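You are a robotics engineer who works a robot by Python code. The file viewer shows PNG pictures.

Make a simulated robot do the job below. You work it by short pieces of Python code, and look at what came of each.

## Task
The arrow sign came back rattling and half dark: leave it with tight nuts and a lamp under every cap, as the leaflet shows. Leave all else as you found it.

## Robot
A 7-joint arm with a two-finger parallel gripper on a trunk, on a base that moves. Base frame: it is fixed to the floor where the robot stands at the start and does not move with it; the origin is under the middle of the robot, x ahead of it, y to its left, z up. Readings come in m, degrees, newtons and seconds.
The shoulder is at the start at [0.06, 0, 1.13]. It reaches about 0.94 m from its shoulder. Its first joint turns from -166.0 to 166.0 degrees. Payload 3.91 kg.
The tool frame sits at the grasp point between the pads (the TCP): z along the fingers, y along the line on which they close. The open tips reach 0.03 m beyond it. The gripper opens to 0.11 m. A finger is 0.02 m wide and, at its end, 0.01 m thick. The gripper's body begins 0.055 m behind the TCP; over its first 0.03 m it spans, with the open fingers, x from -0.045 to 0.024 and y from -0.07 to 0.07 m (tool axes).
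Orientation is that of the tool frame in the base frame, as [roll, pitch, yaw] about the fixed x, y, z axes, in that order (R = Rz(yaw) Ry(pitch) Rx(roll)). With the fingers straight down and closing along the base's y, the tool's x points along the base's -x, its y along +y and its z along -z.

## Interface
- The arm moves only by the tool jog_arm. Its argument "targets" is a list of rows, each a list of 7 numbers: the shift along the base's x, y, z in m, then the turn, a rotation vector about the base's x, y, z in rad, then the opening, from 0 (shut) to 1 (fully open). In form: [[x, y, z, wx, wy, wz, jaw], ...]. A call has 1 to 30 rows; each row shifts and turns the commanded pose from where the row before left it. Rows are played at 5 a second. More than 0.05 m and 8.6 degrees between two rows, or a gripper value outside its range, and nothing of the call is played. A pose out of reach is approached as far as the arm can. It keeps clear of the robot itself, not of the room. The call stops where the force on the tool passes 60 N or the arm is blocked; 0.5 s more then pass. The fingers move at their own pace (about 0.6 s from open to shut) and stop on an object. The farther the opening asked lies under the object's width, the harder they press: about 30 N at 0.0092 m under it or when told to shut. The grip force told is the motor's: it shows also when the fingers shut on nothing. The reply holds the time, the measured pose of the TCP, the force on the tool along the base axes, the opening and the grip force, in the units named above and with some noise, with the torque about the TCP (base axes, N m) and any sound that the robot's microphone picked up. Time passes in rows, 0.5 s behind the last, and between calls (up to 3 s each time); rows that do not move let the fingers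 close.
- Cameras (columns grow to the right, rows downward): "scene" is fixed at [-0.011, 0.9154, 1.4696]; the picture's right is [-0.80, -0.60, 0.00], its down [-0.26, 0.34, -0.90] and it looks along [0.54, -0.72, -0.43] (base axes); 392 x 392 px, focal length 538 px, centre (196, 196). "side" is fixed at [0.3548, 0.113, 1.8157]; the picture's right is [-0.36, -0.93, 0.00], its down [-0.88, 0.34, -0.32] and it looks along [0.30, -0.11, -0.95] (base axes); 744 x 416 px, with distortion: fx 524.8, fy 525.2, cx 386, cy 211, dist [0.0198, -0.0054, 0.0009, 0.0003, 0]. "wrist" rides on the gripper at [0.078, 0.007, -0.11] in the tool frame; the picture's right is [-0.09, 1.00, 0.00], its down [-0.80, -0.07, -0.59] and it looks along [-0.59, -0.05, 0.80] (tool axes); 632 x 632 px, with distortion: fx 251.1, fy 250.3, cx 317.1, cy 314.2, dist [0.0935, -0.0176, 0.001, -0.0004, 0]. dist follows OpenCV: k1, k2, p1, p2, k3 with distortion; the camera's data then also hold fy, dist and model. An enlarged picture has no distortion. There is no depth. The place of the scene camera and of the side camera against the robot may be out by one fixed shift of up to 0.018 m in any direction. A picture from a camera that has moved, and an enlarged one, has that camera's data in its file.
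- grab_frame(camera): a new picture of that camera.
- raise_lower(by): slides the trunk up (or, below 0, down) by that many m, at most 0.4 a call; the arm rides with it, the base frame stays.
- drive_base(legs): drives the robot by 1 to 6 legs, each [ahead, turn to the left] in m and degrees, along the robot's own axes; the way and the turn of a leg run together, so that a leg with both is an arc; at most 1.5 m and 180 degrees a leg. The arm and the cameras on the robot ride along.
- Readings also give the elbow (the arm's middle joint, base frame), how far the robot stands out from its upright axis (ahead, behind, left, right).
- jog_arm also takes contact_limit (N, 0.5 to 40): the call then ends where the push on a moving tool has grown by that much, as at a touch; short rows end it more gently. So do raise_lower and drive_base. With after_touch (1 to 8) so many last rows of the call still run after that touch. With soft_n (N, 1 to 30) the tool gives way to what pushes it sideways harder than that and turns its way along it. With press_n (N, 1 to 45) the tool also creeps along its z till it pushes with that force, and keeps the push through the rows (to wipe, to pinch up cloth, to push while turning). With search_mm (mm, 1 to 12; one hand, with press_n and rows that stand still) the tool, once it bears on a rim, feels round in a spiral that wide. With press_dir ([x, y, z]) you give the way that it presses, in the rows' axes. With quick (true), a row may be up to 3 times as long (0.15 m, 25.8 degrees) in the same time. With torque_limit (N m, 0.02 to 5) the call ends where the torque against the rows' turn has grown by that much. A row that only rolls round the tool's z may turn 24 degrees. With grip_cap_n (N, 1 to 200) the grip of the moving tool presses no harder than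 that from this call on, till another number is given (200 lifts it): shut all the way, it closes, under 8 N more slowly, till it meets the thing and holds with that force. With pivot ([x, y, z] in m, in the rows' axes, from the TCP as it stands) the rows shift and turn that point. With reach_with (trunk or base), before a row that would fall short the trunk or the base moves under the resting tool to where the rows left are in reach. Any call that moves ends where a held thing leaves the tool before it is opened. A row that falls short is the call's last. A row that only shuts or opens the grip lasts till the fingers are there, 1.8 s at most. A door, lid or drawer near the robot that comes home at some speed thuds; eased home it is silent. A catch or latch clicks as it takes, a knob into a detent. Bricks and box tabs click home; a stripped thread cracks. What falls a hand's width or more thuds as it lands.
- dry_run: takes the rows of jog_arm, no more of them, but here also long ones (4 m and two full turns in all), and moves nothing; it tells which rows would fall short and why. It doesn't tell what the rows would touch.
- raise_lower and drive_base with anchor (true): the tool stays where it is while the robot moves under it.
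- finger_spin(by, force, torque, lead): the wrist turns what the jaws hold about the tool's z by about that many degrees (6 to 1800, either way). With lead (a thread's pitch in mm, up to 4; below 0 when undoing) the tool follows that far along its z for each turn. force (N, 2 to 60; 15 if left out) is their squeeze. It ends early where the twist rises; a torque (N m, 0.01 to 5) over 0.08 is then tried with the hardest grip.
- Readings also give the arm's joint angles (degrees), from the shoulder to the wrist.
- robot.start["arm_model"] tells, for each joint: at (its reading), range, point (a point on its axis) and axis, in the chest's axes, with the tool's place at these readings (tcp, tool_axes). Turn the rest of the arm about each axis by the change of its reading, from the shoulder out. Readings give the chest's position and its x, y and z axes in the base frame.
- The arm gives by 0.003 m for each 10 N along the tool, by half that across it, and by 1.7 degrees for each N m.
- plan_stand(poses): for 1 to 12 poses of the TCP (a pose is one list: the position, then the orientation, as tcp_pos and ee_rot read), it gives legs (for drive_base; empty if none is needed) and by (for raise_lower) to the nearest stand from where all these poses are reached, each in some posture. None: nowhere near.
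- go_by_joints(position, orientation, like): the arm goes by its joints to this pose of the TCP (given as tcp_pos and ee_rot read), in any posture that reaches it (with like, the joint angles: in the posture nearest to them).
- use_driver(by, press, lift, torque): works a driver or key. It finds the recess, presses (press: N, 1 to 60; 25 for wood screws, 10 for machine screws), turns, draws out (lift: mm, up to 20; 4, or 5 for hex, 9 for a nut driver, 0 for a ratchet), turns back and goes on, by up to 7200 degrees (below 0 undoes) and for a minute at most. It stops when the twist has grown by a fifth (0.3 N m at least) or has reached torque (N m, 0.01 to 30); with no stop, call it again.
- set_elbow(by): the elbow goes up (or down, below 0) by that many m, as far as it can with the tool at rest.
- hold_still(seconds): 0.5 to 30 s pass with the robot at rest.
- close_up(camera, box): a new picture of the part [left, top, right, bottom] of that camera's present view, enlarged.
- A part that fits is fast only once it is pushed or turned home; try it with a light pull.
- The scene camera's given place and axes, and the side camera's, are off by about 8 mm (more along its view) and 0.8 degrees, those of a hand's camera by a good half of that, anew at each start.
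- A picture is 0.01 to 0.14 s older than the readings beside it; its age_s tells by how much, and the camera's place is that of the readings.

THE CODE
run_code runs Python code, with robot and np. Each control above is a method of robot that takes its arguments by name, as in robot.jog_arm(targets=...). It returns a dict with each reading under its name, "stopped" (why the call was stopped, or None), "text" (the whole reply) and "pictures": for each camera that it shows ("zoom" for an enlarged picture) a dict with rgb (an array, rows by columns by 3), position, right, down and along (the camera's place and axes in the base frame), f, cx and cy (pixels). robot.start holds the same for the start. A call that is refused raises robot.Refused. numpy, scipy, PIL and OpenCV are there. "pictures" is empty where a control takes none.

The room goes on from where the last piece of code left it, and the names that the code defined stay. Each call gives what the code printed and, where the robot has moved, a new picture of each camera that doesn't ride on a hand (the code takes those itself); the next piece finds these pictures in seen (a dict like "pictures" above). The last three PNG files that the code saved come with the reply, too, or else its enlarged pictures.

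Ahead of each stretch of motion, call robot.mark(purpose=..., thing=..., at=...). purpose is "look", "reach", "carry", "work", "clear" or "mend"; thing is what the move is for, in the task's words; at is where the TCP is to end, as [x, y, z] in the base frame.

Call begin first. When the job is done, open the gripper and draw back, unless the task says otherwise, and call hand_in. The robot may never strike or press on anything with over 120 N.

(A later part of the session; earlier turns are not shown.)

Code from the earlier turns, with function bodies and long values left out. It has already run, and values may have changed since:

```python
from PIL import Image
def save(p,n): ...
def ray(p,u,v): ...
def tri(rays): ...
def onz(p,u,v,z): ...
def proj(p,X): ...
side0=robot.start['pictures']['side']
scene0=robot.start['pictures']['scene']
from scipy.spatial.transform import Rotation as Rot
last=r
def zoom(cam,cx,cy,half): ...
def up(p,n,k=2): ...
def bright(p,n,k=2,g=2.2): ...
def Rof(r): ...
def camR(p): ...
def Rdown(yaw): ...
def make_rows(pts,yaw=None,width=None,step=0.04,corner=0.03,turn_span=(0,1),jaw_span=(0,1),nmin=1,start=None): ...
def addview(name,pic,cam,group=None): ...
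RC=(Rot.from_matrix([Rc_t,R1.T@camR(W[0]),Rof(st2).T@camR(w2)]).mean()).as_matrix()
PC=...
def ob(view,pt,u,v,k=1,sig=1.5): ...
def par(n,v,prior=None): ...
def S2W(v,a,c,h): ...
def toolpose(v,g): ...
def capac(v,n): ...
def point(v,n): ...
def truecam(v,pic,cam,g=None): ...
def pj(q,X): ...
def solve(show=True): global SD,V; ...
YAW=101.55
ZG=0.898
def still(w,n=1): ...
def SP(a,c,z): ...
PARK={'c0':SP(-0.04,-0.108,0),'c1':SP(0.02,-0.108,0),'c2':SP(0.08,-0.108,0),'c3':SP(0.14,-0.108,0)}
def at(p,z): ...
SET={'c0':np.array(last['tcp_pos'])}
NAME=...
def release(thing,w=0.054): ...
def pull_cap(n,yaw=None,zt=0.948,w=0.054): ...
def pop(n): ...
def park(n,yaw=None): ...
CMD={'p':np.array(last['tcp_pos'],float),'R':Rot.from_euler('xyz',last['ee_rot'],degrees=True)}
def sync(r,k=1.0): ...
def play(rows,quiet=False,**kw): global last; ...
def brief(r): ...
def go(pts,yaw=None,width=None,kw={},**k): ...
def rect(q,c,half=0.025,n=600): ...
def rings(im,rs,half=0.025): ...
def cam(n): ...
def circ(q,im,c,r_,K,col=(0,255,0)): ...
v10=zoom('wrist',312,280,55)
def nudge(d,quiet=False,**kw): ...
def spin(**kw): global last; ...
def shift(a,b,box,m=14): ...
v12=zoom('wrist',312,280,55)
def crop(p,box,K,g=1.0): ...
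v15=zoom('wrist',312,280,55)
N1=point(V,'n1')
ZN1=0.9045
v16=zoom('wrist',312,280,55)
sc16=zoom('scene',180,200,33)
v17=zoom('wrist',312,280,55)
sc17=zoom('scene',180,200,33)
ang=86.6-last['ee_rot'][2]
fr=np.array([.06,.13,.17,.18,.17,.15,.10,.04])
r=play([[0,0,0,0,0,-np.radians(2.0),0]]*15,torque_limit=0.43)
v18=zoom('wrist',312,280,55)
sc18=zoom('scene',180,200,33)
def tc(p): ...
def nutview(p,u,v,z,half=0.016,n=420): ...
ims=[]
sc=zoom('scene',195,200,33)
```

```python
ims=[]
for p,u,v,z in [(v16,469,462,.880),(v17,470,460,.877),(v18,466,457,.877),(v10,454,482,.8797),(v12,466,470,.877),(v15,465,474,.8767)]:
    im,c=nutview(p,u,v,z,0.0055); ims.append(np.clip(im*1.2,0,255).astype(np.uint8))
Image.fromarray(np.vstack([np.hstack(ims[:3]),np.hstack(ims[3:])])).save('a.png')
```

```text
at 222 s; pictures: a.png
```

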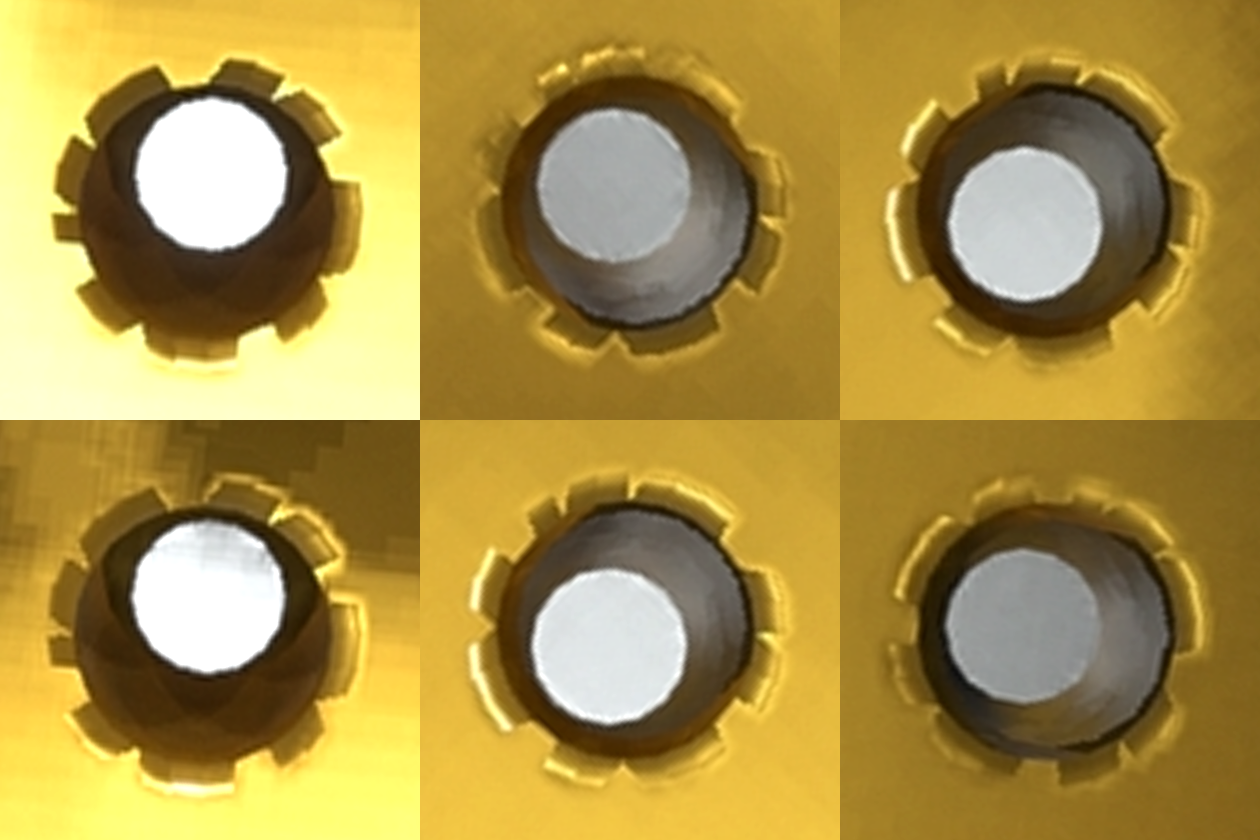

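```python
robot.mark(purpose='mend',thing='far nut: grip deeper and nip it tight',at=at(CMD['p'],CMD['p'][2]-0.0024))
play(still(0.031,1),quiet=True)
rv=(Rdown(101.6)*CMD['R'].inv()).as_rotvec()
play([[0,0,-0.0024*f,*map(float,rv*f),0.031/0.11] for f in (.1,.18,.18,.18,.18,.12,.06)])
v19=zoom('wrist',312,280,55)
play(still(0.0,1),grip_cap_n=40)
r=play([[0,0,0,0,0,-np.radians(2.0),0]]*20,torque_limit=0.43)
v20=zoom('wrist',312,280,55); sc20=zoom('scene',180,200,33)
im,c=nutview(v20,466,472,.877,0.0055,632)
Image.fromarray(np.hstack([v19['rgb'],v20['rgb'],im])).save('a.png')
print(shift(sc16,sc20,(650,880,850,1080)),shift(sc16,sc20,(800,450,1020,590)))
```

```text
off (mm) [ 0.8 -1.5  1. ] tcp_pos [ 0.7716 -0.0279  0.8997] | ee_rot [-179.2    0.3  101.8] | force [ 0.4 -0.1  0.3] | moment [ 0.01 -0.01  0.  ] | grip_width 0.0308 | grip_force 0.1 | j7 59.6 | None []
  off (mm) [ 0.6 -1.6  0.5] tcp_pos [ 0.7716 -0.0283  0.8994] | ee_rot [-179.2    0.3  101.7] | force [-0.3 -0.4  0.7] | moment [0.02 0.   0.  ] | grip_width 0.0238 | grip_force 29.9 | j7 59.7 | None ['mean force: [-0.77, -0.09, 0.09]']
  off (mm) [ 0.3 -0.8  0.4] tcp_pos [ 0.7713 -0.0275  0.8993] | ee_rot [-179.4    0.    62.5] | force [1.8 1.9 0.6] | moment [ 0.   -0.04  0.42] | grip_width 0.0231 | grip_force 30.6 | j7 89.0 | None []
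(np.float64(0.0), np.float64(0.0)) (np.float64(0.0), np.float64(0.0))
at 230 s; pictures: scene, side, a.png
```

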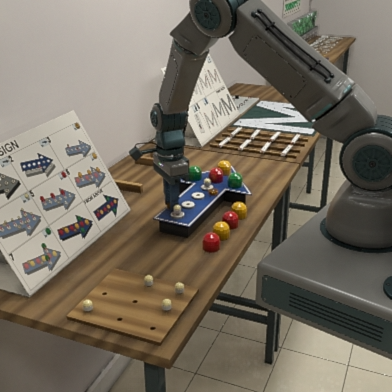

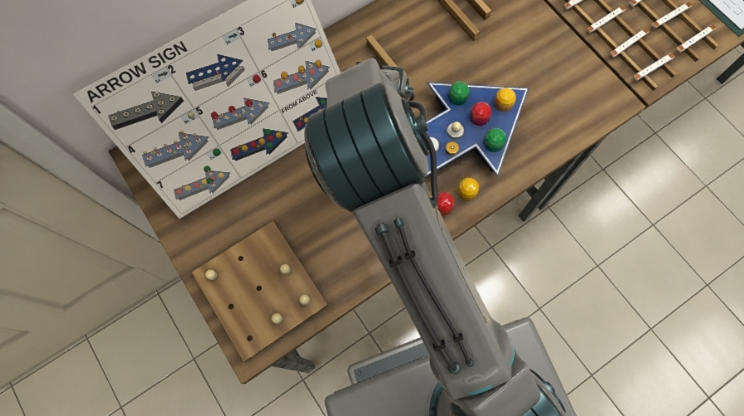

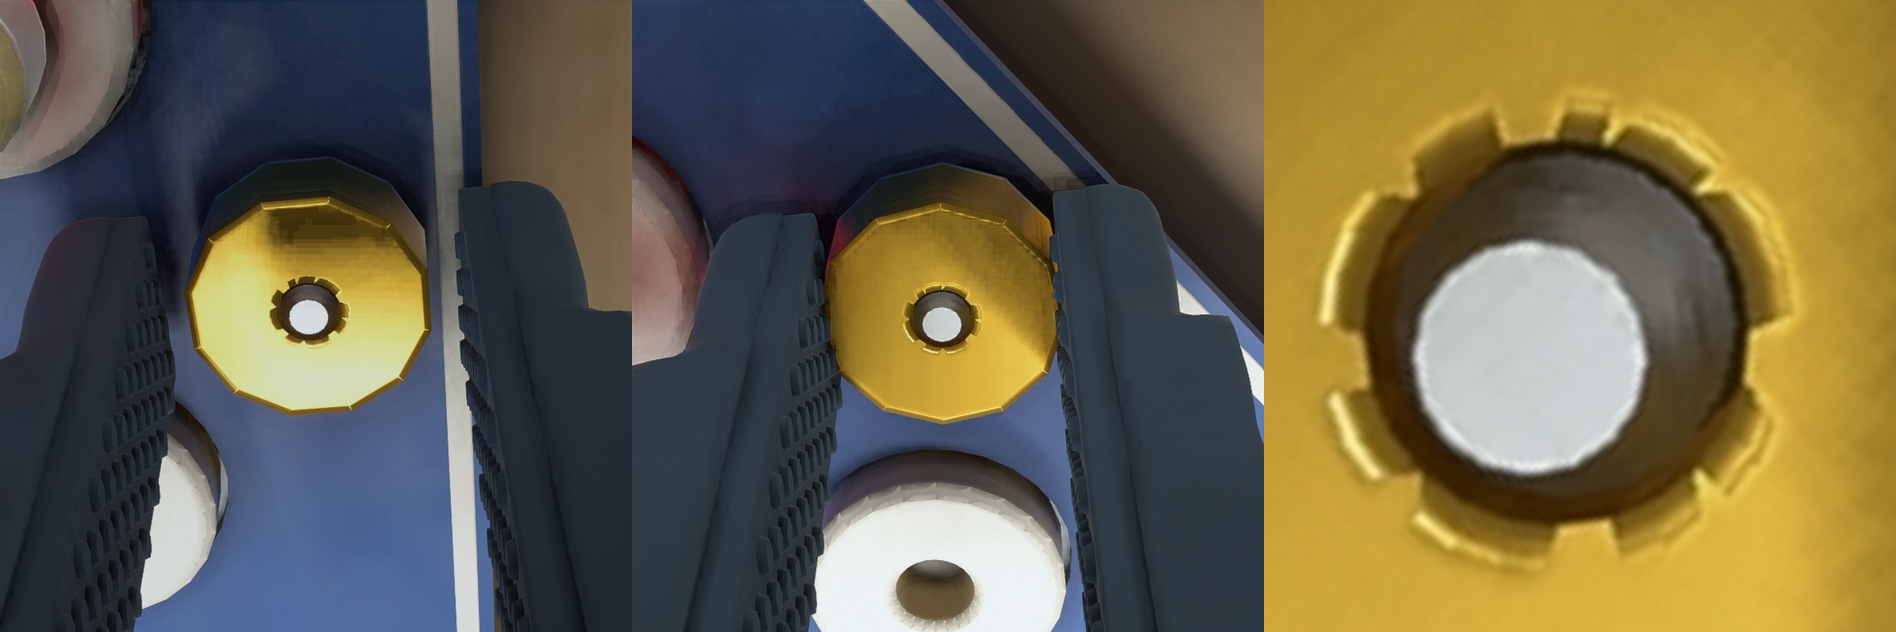

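```python
CMD['R']=Rot.from_euler('xyz',[-179.3,0.1,61.8],degrees=True)
release('far nut',0.033)
YH=56.55
def reach_cap(n,yaw,zt=0.948,w=0.054,jaw_span=(0.15,0.6)):
    P=point(V,n); cur=CMD['p'].copy()
    robot.mark(purpose='reach',thing=NAME[n],at=at(P,ZG))
    go([at(cur,zt),at(P,zt),at(P,ZG)],yaw,w,corner=0.018,step=0.03,turn_span=(0.2,0.8),jaw_span=jaw_span)
    return zoom('wrist',312,280,75)
v21=reach_cap('c4',YH); bright(v21,'a.png',1.5,1.4)
```

```text
off (mm) [-1.1 -2.9  1.6] tcp_pos [ 0.781  -0.24    0.8996] | ee_rot [-179.7    0.1   56.6] | force [ 0.5  0.1 -0.2] | moment [-0.02  0.    0.01] | grip_width 0.0541 | grip_force 0.1 | j7 75.7 | None []
at 234 s; pictures: scene, side, a.png
```

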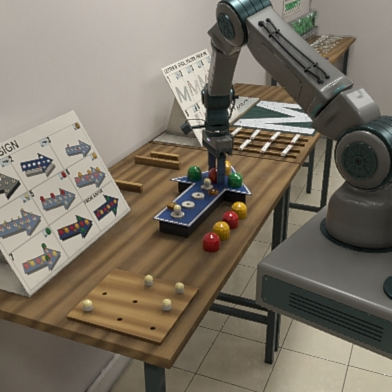

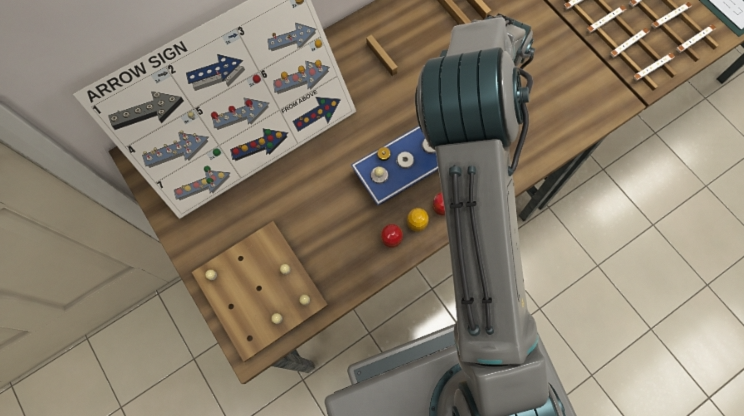

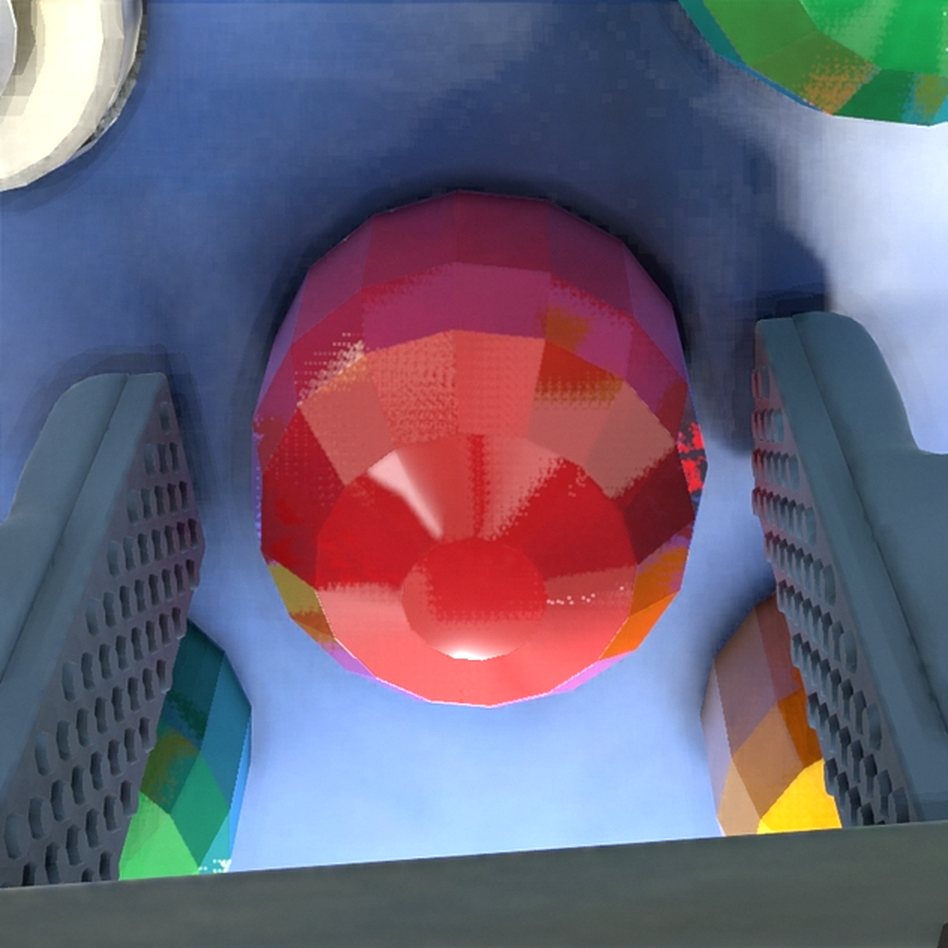

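```python
def toolcam(p):
    d=V['wrist']; R=Rot.from_rotvec(d[3:]).as_matrix()@RC
    q=dict(p); q.update(position=PC+d[:3],right=R[:,0],down=R[:,1],along=R[:,2]); return q
def intool(p,u,v,k,z): return onz(toolcam(p),(u+.5)/k-.5,(v+.5)/k-.5,z)
def zest(p=None):
    zs=[CMD['p'][2],last['tcp_pos'][2]]
    if p is not None: zs.append((p['position']-camR(p)@RC.T@PC)[2])
    return np.mean(zs),np.round(zs,4)
z,zs=zest(v21); o=intool(v21,474,599,1.5,z-0.9007); print(zs,o)
d=CMD['R'].apply([o[0],o[1],0]); d[2]=ZG-z; print(d)
addview('v21',v21,'wrist',21); ob('v21','c4',474,599,1.5,1)
nudge(d); CMD['p']=at(point(V,'c4'),ZG)*np.ones(3)
v22=zoom('wrist',312,280,75)
def pop_lift(n):
    r=pop(n)
    if r['stopped'] is None and 'pop' in r['text']:
        robot.mark(purpose='carry',thing=NAME[n]+': lift it off the socket',at=at(CMD['p'],ZG+0.04))
        go([at(CMD['p'],ZG+0.04)],step=0.02)
pop_lift('c4')
sc=zoom('scene',215,175,33); up(sc,'b.png',3); v23=zoom('wrist',312,265,75)
Image.fromarray(np.hstack([v22['rgb'],v23['rgb']])).save('a.png')
```

```text
[0.8983 0.8996 0.8997] [ 0.0018  0.0009 -0.0015]
[ 0.0018  0.001  -0.0012]
  off (mm) [-0.7 -2.5  1. ] tcp_pos [ 0.783  -0.2392  0.8981] | ee_rot [-179.7    0.1   56.5] | force [-0.8 -0.3 -0.6] | moment [0.   0.02 0.01] | grip_width 0.0541 | grip_force 0.1 | j7 75.9 | None []
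  off (mm) [-0.4 -1.6  0.7] tcp_pos [ 0.7817 -0.2387  0.8987] | ee_rot [-179.6   -0.1   56.6] | force [-0.7  0.3  0.7] | moment [-0.01  0.02  0.03] | grip_width 0.0397 | grip_force 29.9 | j7 75.9 | None ['mean force: [-0.42, 0.51, 0.26]']
  off (mm) [ 3.4 -0.2 -0.1] tcp_pos [ 0.7855 -0.2373  0.9099] | ee_rot [-179.7   -0.1   56.7] | force [-0.2 -0.8 -0.6] | moment [-0.02  0.03 -0.01] | grip_width 0.0397 | grip_force 29.7 | j7 76.5 | None ['heard: pop']
  off (mm) [ 0.2 -0.6  0.8] tcp_pos [ 0.783  -0.2378  0.9388] | ee_rot [-179.6    0.2   56.6] | force [-0.4  1.   0.1] | moment [ 0.   -0.02 -0.04] | grip_width 0.0396 | grip_force 30.3 | j7 77.3 | None []
at 238 s; pictures: scene, side, b.png, a.png
```

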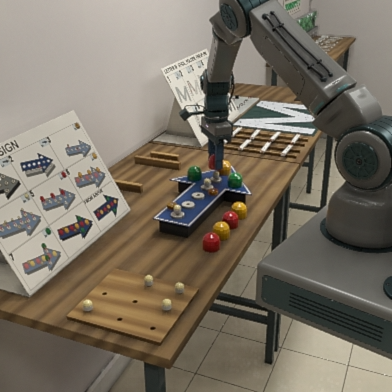

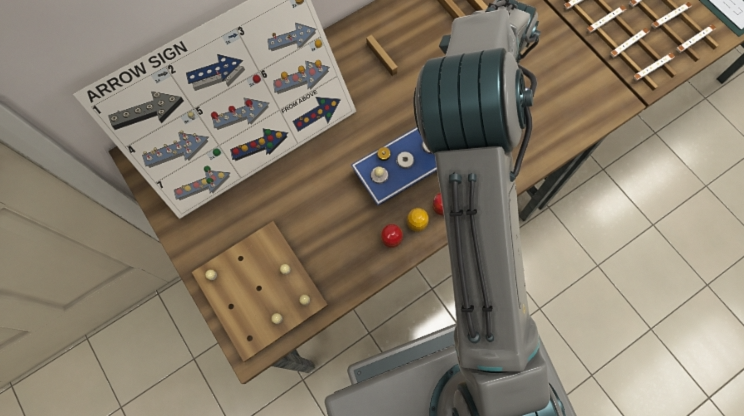

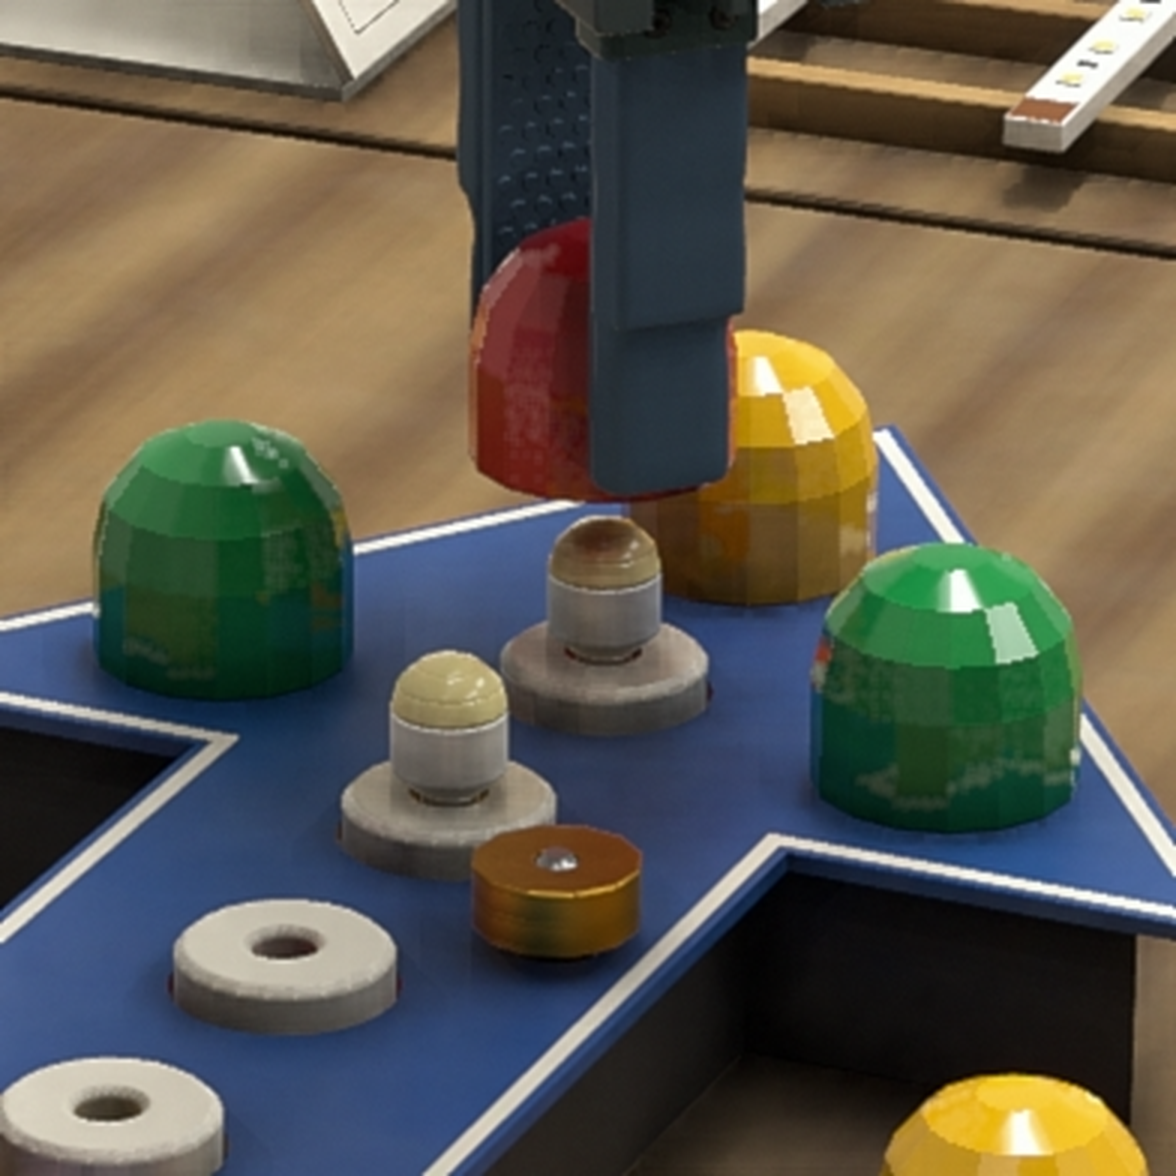

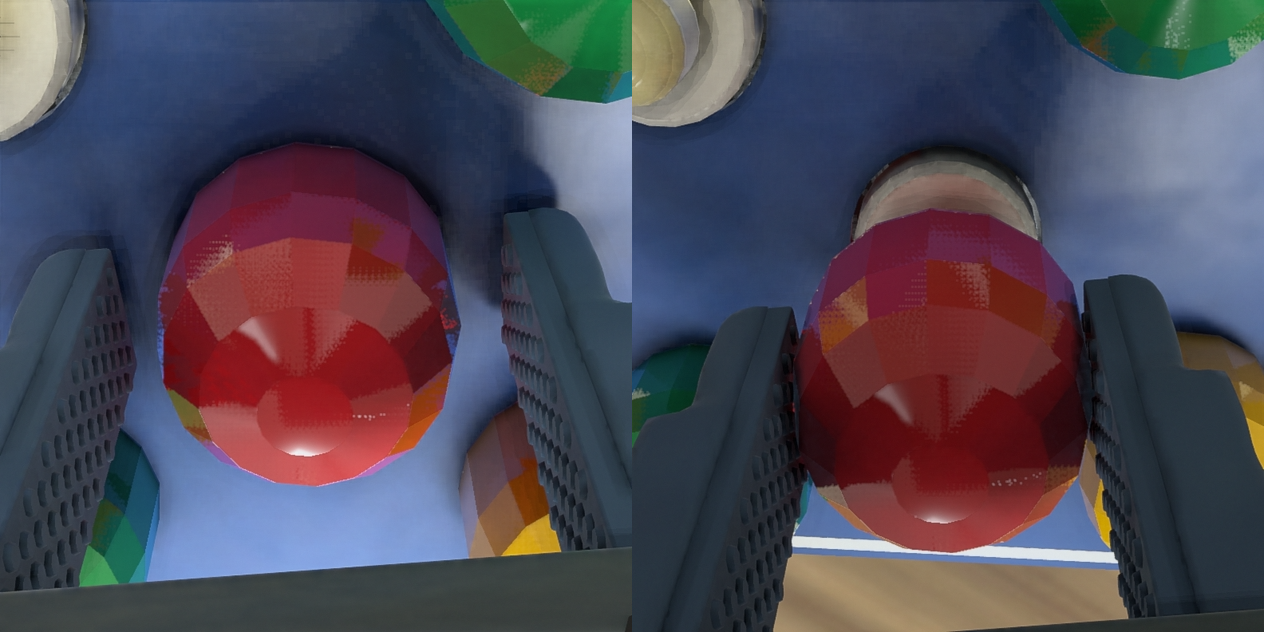

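```python
robot.mark(purpose='carry',thing=NAME['c4']+' back onto its socket',at=at(CMD['p'],ZG))
go([at(CMD['p'],ZG+0.011)],step=0.02)
robot.mark(purpose='work',thing=NAME['c4']+': press it home',at=at(CMD['p'],ZG))
r=play([[0,0,-0.003,0,0,0,0]]*6,contact_limit=18); print(r['text'])
sc=zoom('scene',215,175,33); up(sc,'b.png',3); v24=zoom('wrist',312,280,75)
Image.fromarray(np.hstack([v22['rgb'],v24['rgb']])).save('a.png')
```

```text
off (mm) [ 1.4 -0.5 -0.4] tcp_pos [ 0.7843 -0.2378  0.9086] | ee_rot [-179.6    0.2   56.6] | force [ 0.4  0.3 -0.1] | moment [0.02 0.03 0.01] | grip_width 0.0396 | grip_force 30.2 | j7 76.5 | None []
  off (mm) [ 0.2 -0.5  6.3] tcp_pos [ 0.7833 -0.2379  0.8972] | ee_rot [-179.7    0.2   56.5] | force [-6.1 -0.1 16.6] | moment [0.08 0.39 0.04] | grip_width 0.0397 | grip_force 29.3 | j7 76.2 | None ['heard: snap']
clock: 239.9
tcp_pos: [0.7833, -0.2379, 0.8972]
ee_rot: [-179.7, 0.2, 56.5]
force: [-6.1, -0.1, 16.6]
moment: [0.08, 0.39, 0.04]
grip_width: 0.0397
grip_force: 29.3
joint angles: [6.9, 52.9, -26.5, 91.2, 30.8, 43.8, 76.2]
elbow: [0.5941, -0.0565, 1.3311]
joints allow a turn about the tool's z of: [120.0, -310.0]
trunk travel left (down, up): [-0.575, 0.035]
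robot x, y, heading: [0.2153, -0.0027, -0.3]
stands out: [0.643, 0.25, 0.258, 0.296]
chest position: [0.2125, 0.0011, 1.1313]
chest axes: [[1.0, -0.0031, 0.0016], [0.0031, 1.0, -0.0007], [-0.0016, 0.0007, 1.0]]
heard: snap
at 240 s; pictures: scene, side, b.png, a.png
```

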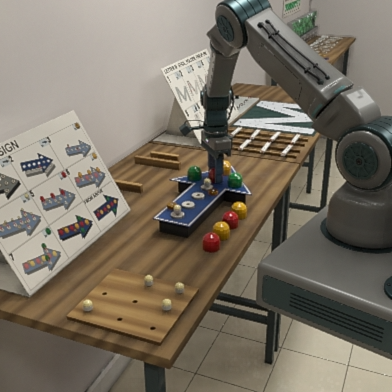

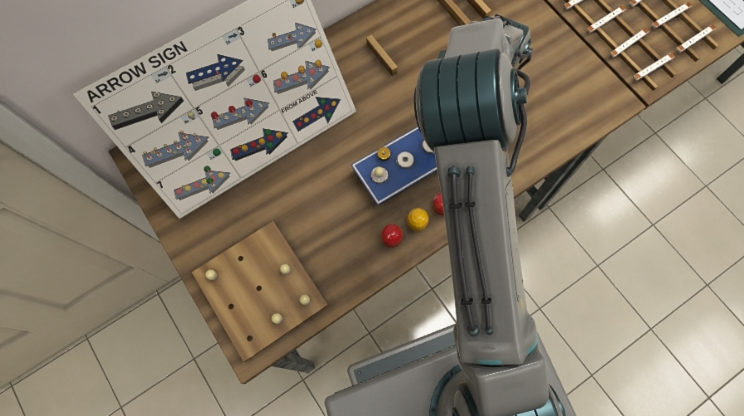

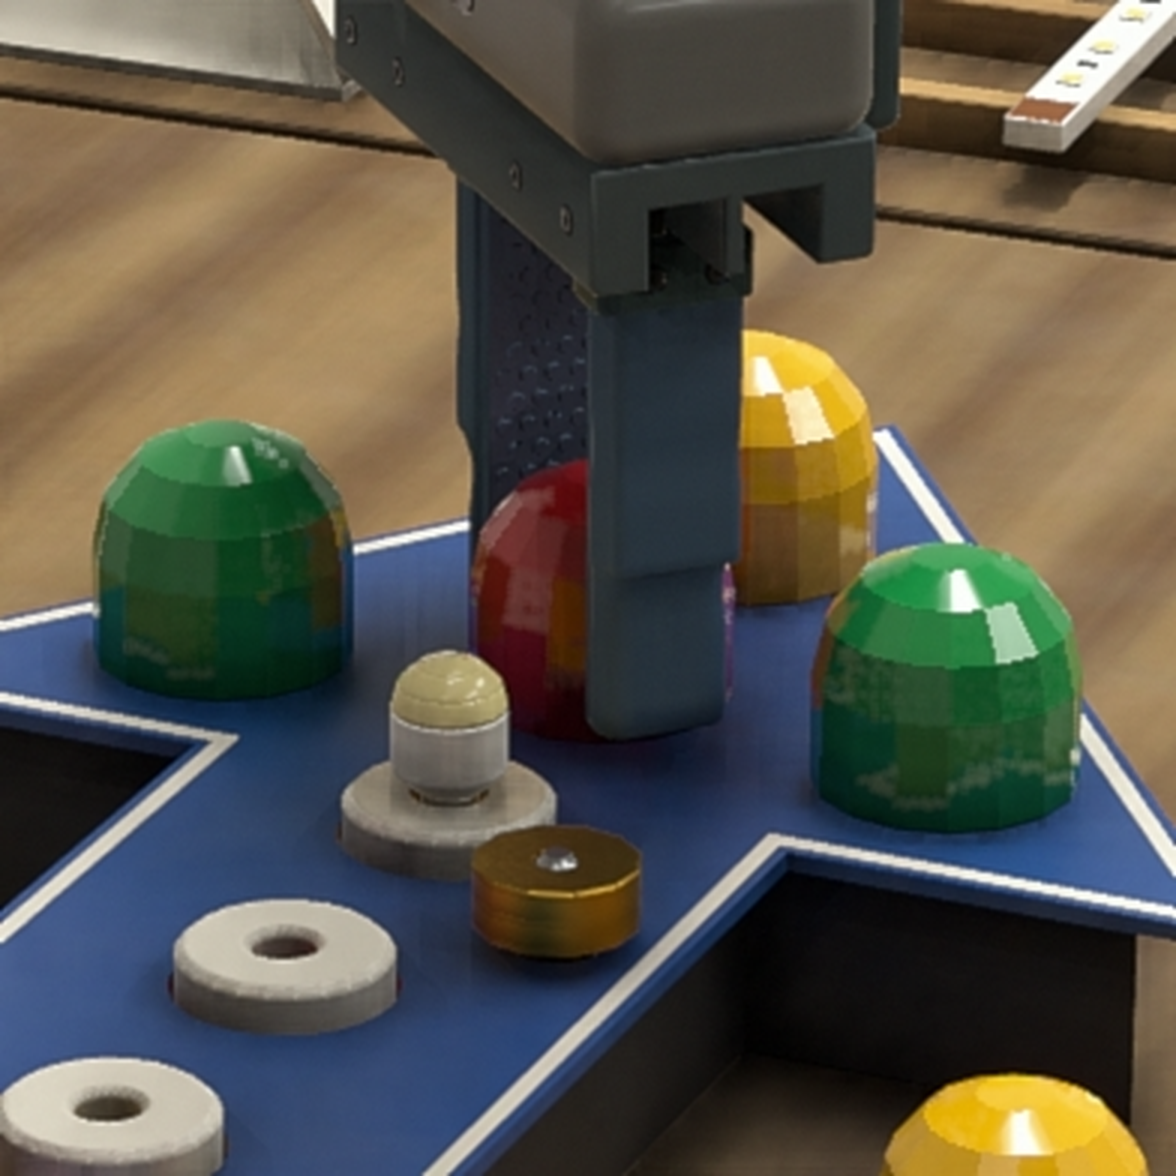

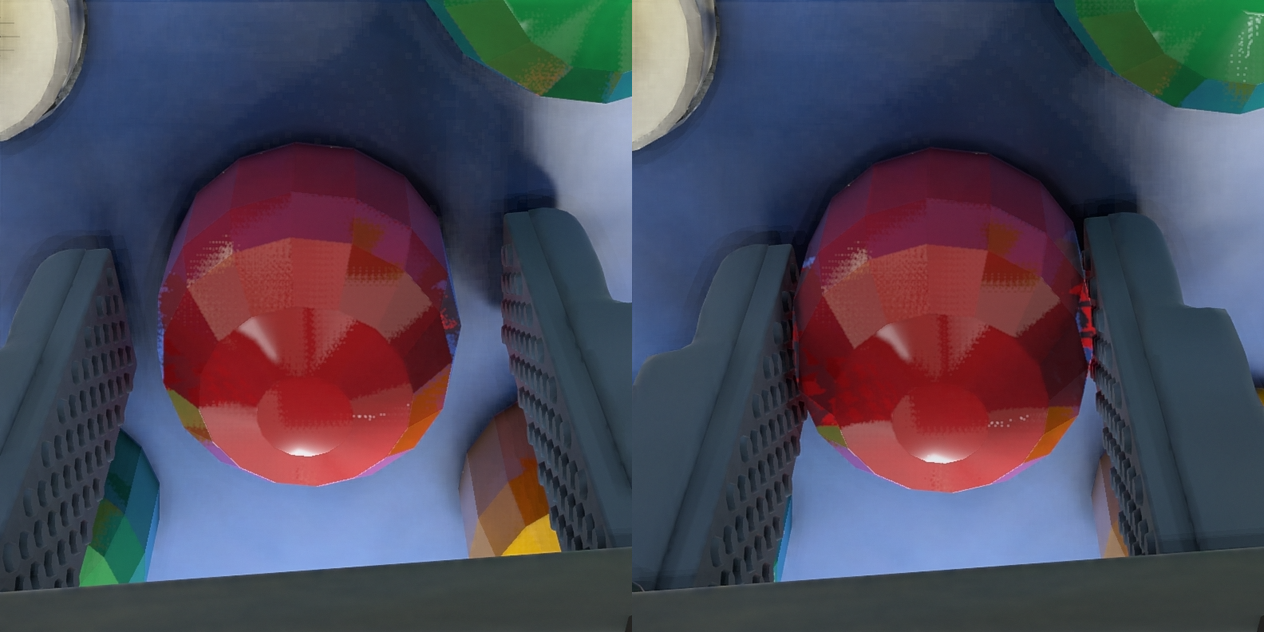

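```python
CMD['p']=np.array([0.7825,-0.2375,0.891])
robot.mark(purpose='clear',thing=NAME['c4'],at=at(CMD['p'],0.8975))
play([[0,0,0.0065,0,0,0,0],[0,0,0,0,0,0,0.052/0.11]])
v25=reach_cap('gF',YH); bright(v25,'a.png',1.5,1.4)
```

```text
off (mm) [ 2.2 -1.4  0.4] tcp_pos [ 0.7847 -0.2389  0.8979] | ee_rot [-179.6    0.3   56.6] | force [ 0.8  0.  -0.9] | moment [ 0.   -0.01  0.  ] | grip_width 0.0519 | grip_force 0.1 | j7 76.3 | None []
  off (mm) [2.9 0.2 1.6] tcp_pos [ 0.8438 -0.2156  0.8996] | ee_rot [-179.9   -0.1   56.5] | force [ 0.  -0.1  0.5] | moment [0.   0.02 0.01] | grip_width 0.0535 | grip_force 0.1 | j7 83.2 | None []
at 243 s; pictures: scene, side, a.png
```

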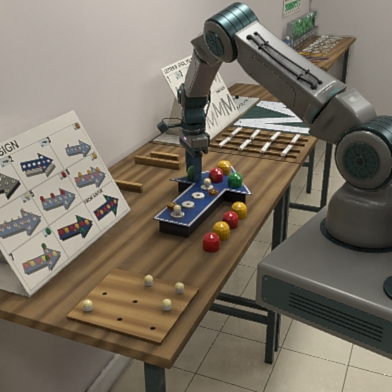

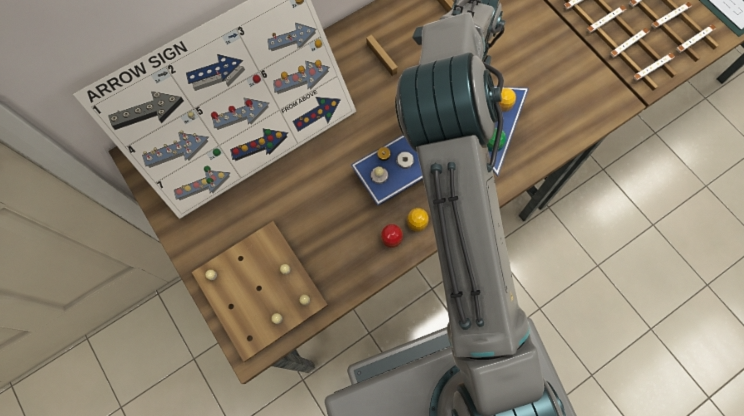

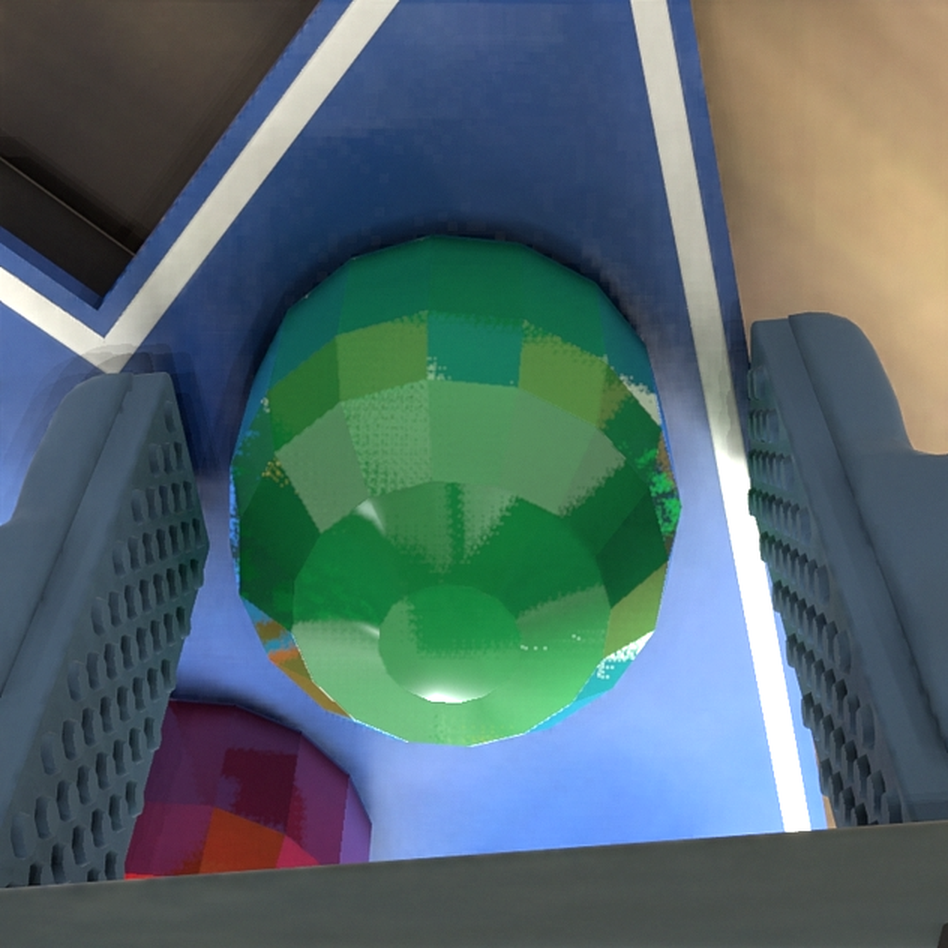

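```python
def trim(p,u,v,k,ztop,zwant,thr=0.0008):
    z,zs=zest(p); o=intool(p,u,v,k,z-ztop); d=CMD['R'].apply([o[0],o[1],0]); d[2]=zwant-z
    print('z',zs,'in tool',o*1000,'trim',d*1000)
    if np.abs(d).max()>thr: nudge(d)
addview('v25',v25,'wrist',25); ob('v25','gF',451,644,1.5,1); ob('v25','innF',112,378,1.5,3)
trim(v25,451,644,1.5,0.9007,ZG)
pop_lift('gF')
sc=zoom('scene',200,175,33); up(sc,'b.png',3); v26=zoom('wrist',312,265,75); save(v26,'a.png')
```

```text
z [0.8983 0.8996 0.8997] in tool [-2.4219 -1.4345 -1.4863] trim [-2.5321 -1.2296 -1.2137]
  off (mm) [ 2.6  1.1 -0.1] tcp_pos [ 0.8416 -0.2159  0.897 ] | ee_rot [-179.9   -0.1   56.5] | force [-0.3 -0.6  0.2] | moment [-0.01  0.01  0.  ] | grip_width 0.0535 | grip_force 0.0 | j7 82.8 | None []
  off (mm) [ 2.4  0.8 -0.1] tcp_pos [ 0.8419 -0.216   0.897 ] | ee_rot [-179.9   -0.1   56.5] | force [0.5 0.2 0.2] | moment [ 0.01  0.01 -0.01] | grip_width 0.0398 | grip_force 29.9 | j7 82.9 | None ['mean force: [-0.22, 0.07, 0.15]']
  off (mm) [1.6 1.2 0.5] tcp_pos [ 0.8411 -0.2156  0.9096] | ee_rot [-179.9   -0.1   56.4] | force [-0.1  0.5 -0.5] | moment [ 0.02 -0.02 -0.03] | grip_width 0.0398 | grip_force 29.8 | j7 83.1 | None ['heard: pop']
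  off (mm) [ 0.7  0.8 -2.9] tcp_pos [ 0.8405 -0.2158  0.9351] | ee_rot [-179.8   -0.1   56.5] | force [-0.4  0.4  0.1] | moment [ 0.01  0.02 -0.01] | grip_width 0.0398 | grip_force 29.7 | j7 83.7 | None []
at 246 s; pictures: scene, side, b.png, a.png
```

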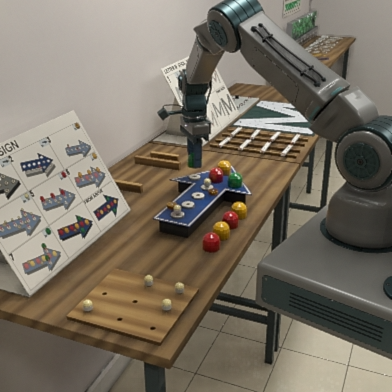

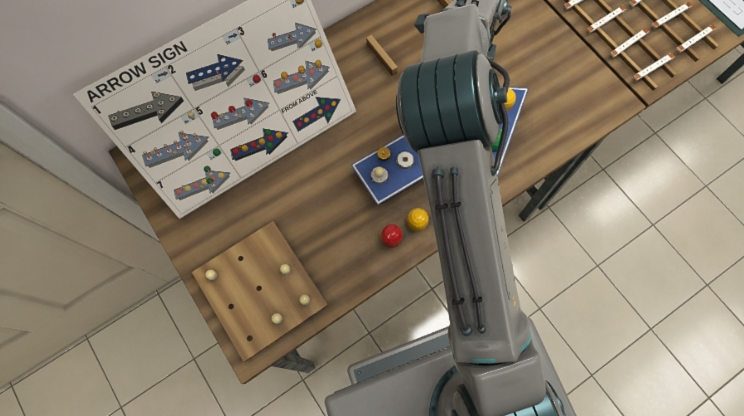

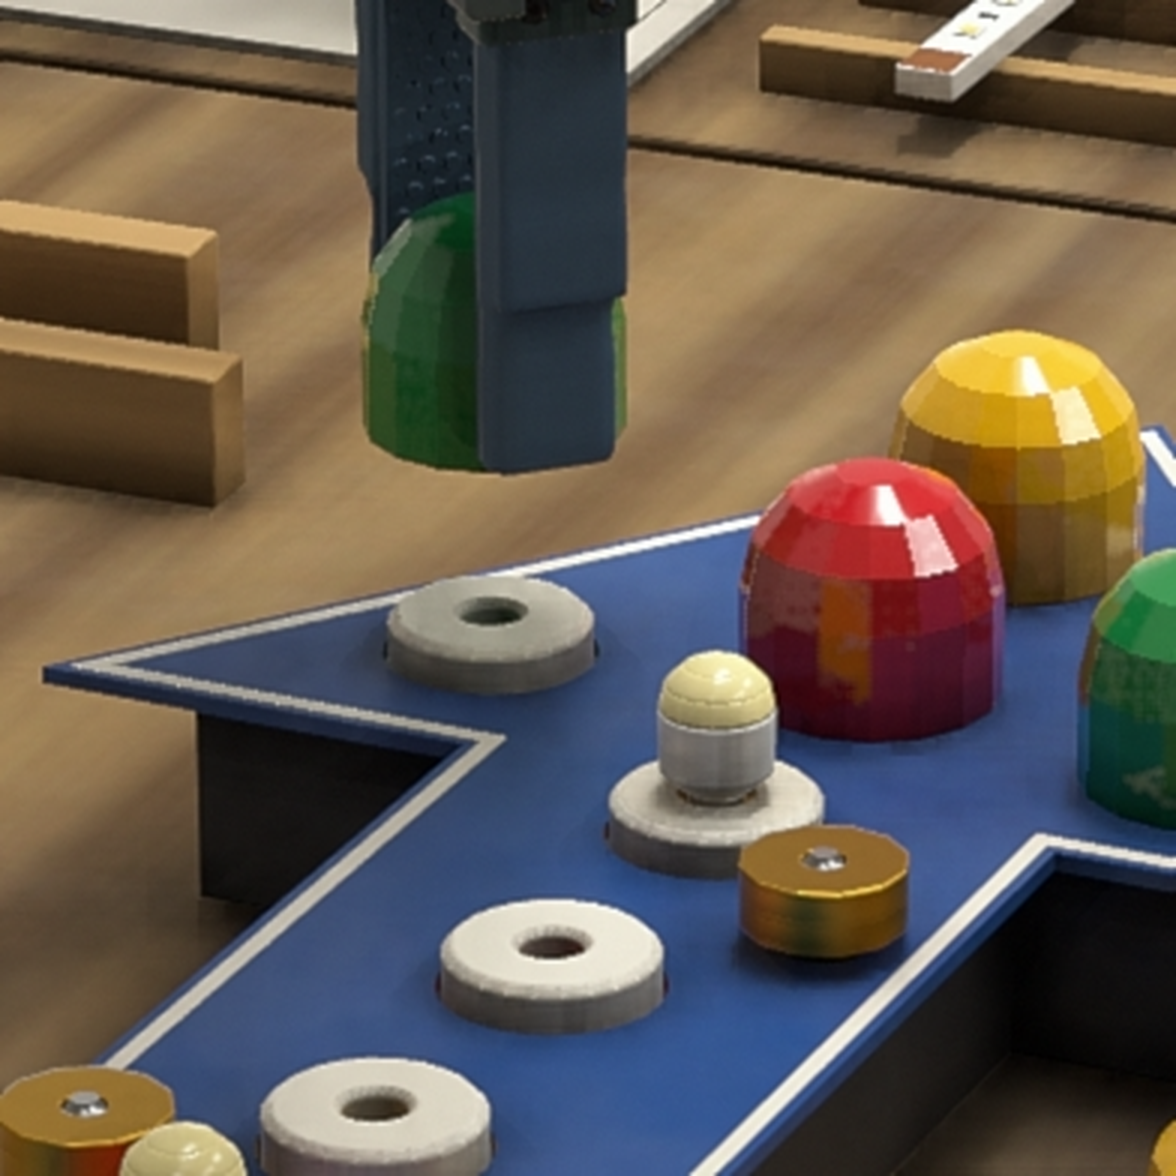

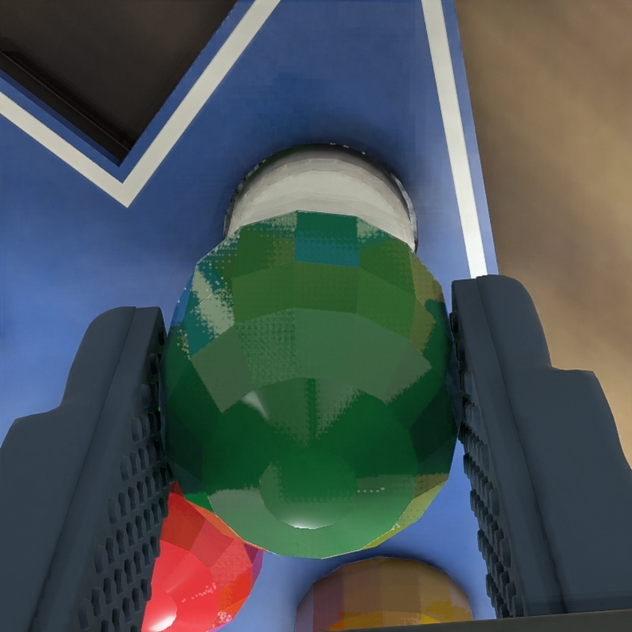

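```python
def W2S(p):
    x,y,t,z=V['sign']; d=np.array(p)-[x,y,z]; return np.array([d[0]*np.cos(t)+d[1]*np.sin(t),-d[0]*np.sin(t)+d[1]*np.cos(t),d[2]])
S0=truecam(V,side0,'side'); C0=truecam(V,scene0,'scene')
for n,uv in {'block a':(368,37),'block b':(395,72),'long block':(476,37),'leaflet corner':(356,112),'leaflet left':(181,218)}.items():
    p=onz(S0,*uv,0.83); print(n,p,W2S(p))
p,_=tri([ray(S0,313,0),ray(C0,79,121)]); print('leaflet top right',p,W2S(p),_)
```

```text
block a [ 1.0667 -0.1004  0.83  ] [ 0.1608  0.3061 -0.033 ]
block b [ 0.9618 -0.1244  0.83  ] [ 0.1635  0.1985 -0.033 ]
long block [ 0.9813 -0.3248  0.83  ] [ 0.3638  0.1777 -0.033 ]
leaflet corner [ 0.9    -0.0123  0.83  ] [ 0.0413  0.1603 -0.033 ]
leaflet left [0.8011 0.3897 0.83  ] [-0.3723  0.1433 -0.033 ]
leaflet top right [1.0231 0.0189 1.056 ] [0.0353 0.2871 0.193 ] [np.float64(0.009369373698503849), np.float64(0.00936937369850387)]
at 246 s; pictures: none, as the robot has not moved
```

```python
scF=sc; addview('scF',scF,'scene'); ob('scF','sgF',492,610,3,.7); ob('scF','sc2',552,945,3,.7); ob('scF','sc1',376,1106,3,.7); ob('scF','c4',874,470,3,1.5); ob('scF','c5',1018,343,3,1.5)
PARK['gF']=SP(0.13,0.108,0); PYAW={n:YAW for n in ('c0','c1','c2','c3')}
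def park2(n,yaw):
    pk=PARK[n]; cur=CMD['p'].copy(); PYAW[n]=yaw
    robot.mark(purpose='carry',thing=NAME[n]+' to the table',at=at(pk,0.855))
    go([at(cur,0.946),at(pk,0.946),at(pk,0.861)],yaw,corner=0.015,turn_span=(0.2,0.8))
    r=play([[0,0,-0.002,0,0,0,0]]*6,contact_limit=3); SET[n]=(CMD['p']+np.array(last['tcp_pos']))/2
    return r
r=park2('gF',YH)
if r['stopped']:
    release(NAME['gF'])
    v27=reach_cap('c5',YH); bright(v27,'a.png',1.5,1.4)
```

```text
off (mm) [-0.2  1.1 -1.4] tcp_pos [ 0.8663 -0.1085  0.8596] | ee_rot [-179.8   -0.1   56.4] | force [ 0.7 -0.6 -0.2] | moment [ 0.02 -0.02  0.04] | grip_width 0.0398 | grip_force 30.1 | j7 92.5 | None []
tcp_pos [ 0.8671 -0.1103  0.8523] | ee_rot [-179.9   -0.1   56.5] | force [-0.7 -0.7  1. ] | moment [-0.03  0.03 -0.02] | grip_width 0.0398 | grip_force 29.7 | j7 92.2 | stopped in row 6: the force on the tool changed by as much as was asked; the commanded pos []
  off (mm) [-0.9 -0.7  2.6] tcp_pos [ 0.7932 -0.2966  0.9006] | ee_rot [180.   -0.1  56.5] | force [-0.1 -0.5 -0.2] | moment [ 0.    0.02 -0.03] | grip_width 0.0537 | grip_force 0.1 | j7 73.8 | None []
at 254 s; pictures: scene, side, a.png
```

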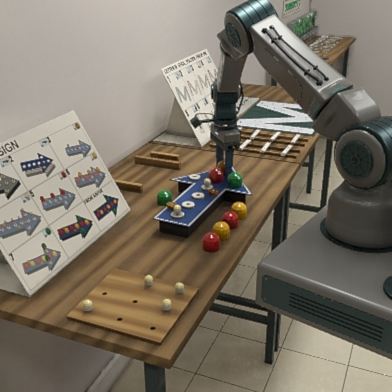

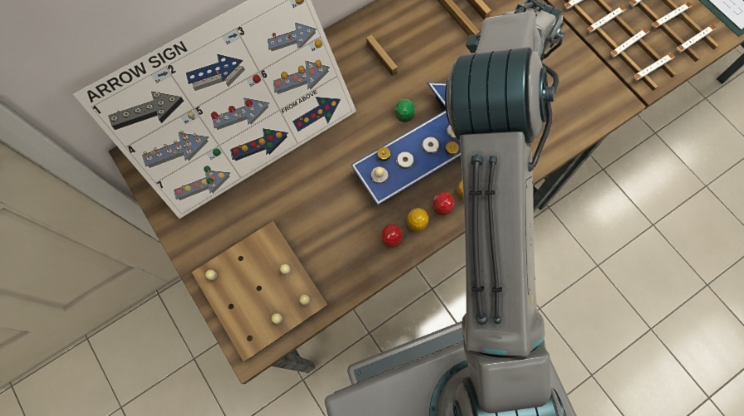

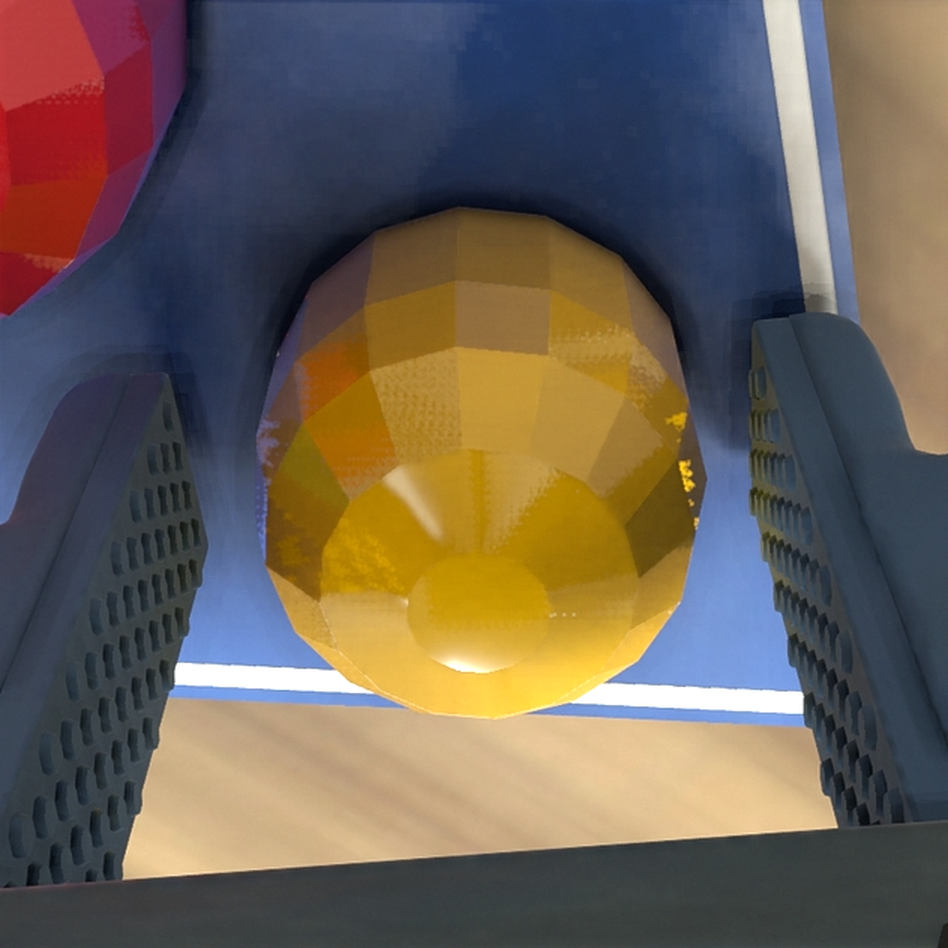

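```python
addview('v27',v27,'wrist',27); ob('v27','c5',479,614,1.5,1)
trim(v27,479,614,1.5,0.9007,ZG)
pop_lift('c5')
sc=zoom('scene',220,175,33); up(sc,'b.png',3); v28=zoom('wrist',312,265,75); save(v28,'a.png')
```

```text
z [0.8985 0.9006 0.8994] in tool [ 0.1164  1.1434 -1.1857] trim [ 1.0181 -0.5333 -1.5143]
  off (mm) [-1.   0.   1.6] tcp_pos [ 0.7939 -0.2965  0.8986] | ee_rot [180.   -0.1  56.5] | force [ 0.6  0.5 -0.6] | moment [ 0.   -0.02  0.02] | grip_width 0.0537 | grip_force 0.1 | j7 74.0 | None []
  off (mm) [-1.3  0.2  1.2] tcp_pos [ 0.7934 -0.2963  0.8985] | ee_rot [180.   -0.1  56.5] | force [-0.6  1.4  0.3] | moment [ 0.07  0.03 -0.02] | grip_width 0.0398 | grip_force 30.0 | j7 73.9 | None ['mean force: [-0.44, 0.18, 0.49]']
  off (mm) [ 0.7 -1.2  1.3] tcp_pos [ 0.7954 -0.2977  0.9106] | ee_rot [179.7   0.1  56.5] | force [-0.1  0.2  1. ] | moment [-0.02 -0.04 -0.01] | grip_width 0.0398 | grip_force 29.9 | j7 74.3 | None ['heard: pop']
  off (mm) [ 1.6 -1.2  0.2] tcp_pos [ 0.7964 -0.298   0.9382] | ee_rot [179.7   0.   56.5] | force [-0.7  0.3 -0.4] | moment [ 0.01  0.02 -0.02] | grip_width 0.0398 | grip_force 29.7 | j7 75.0 | None []
at 257 s; pictures: scene, side, b.png, a.png
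```

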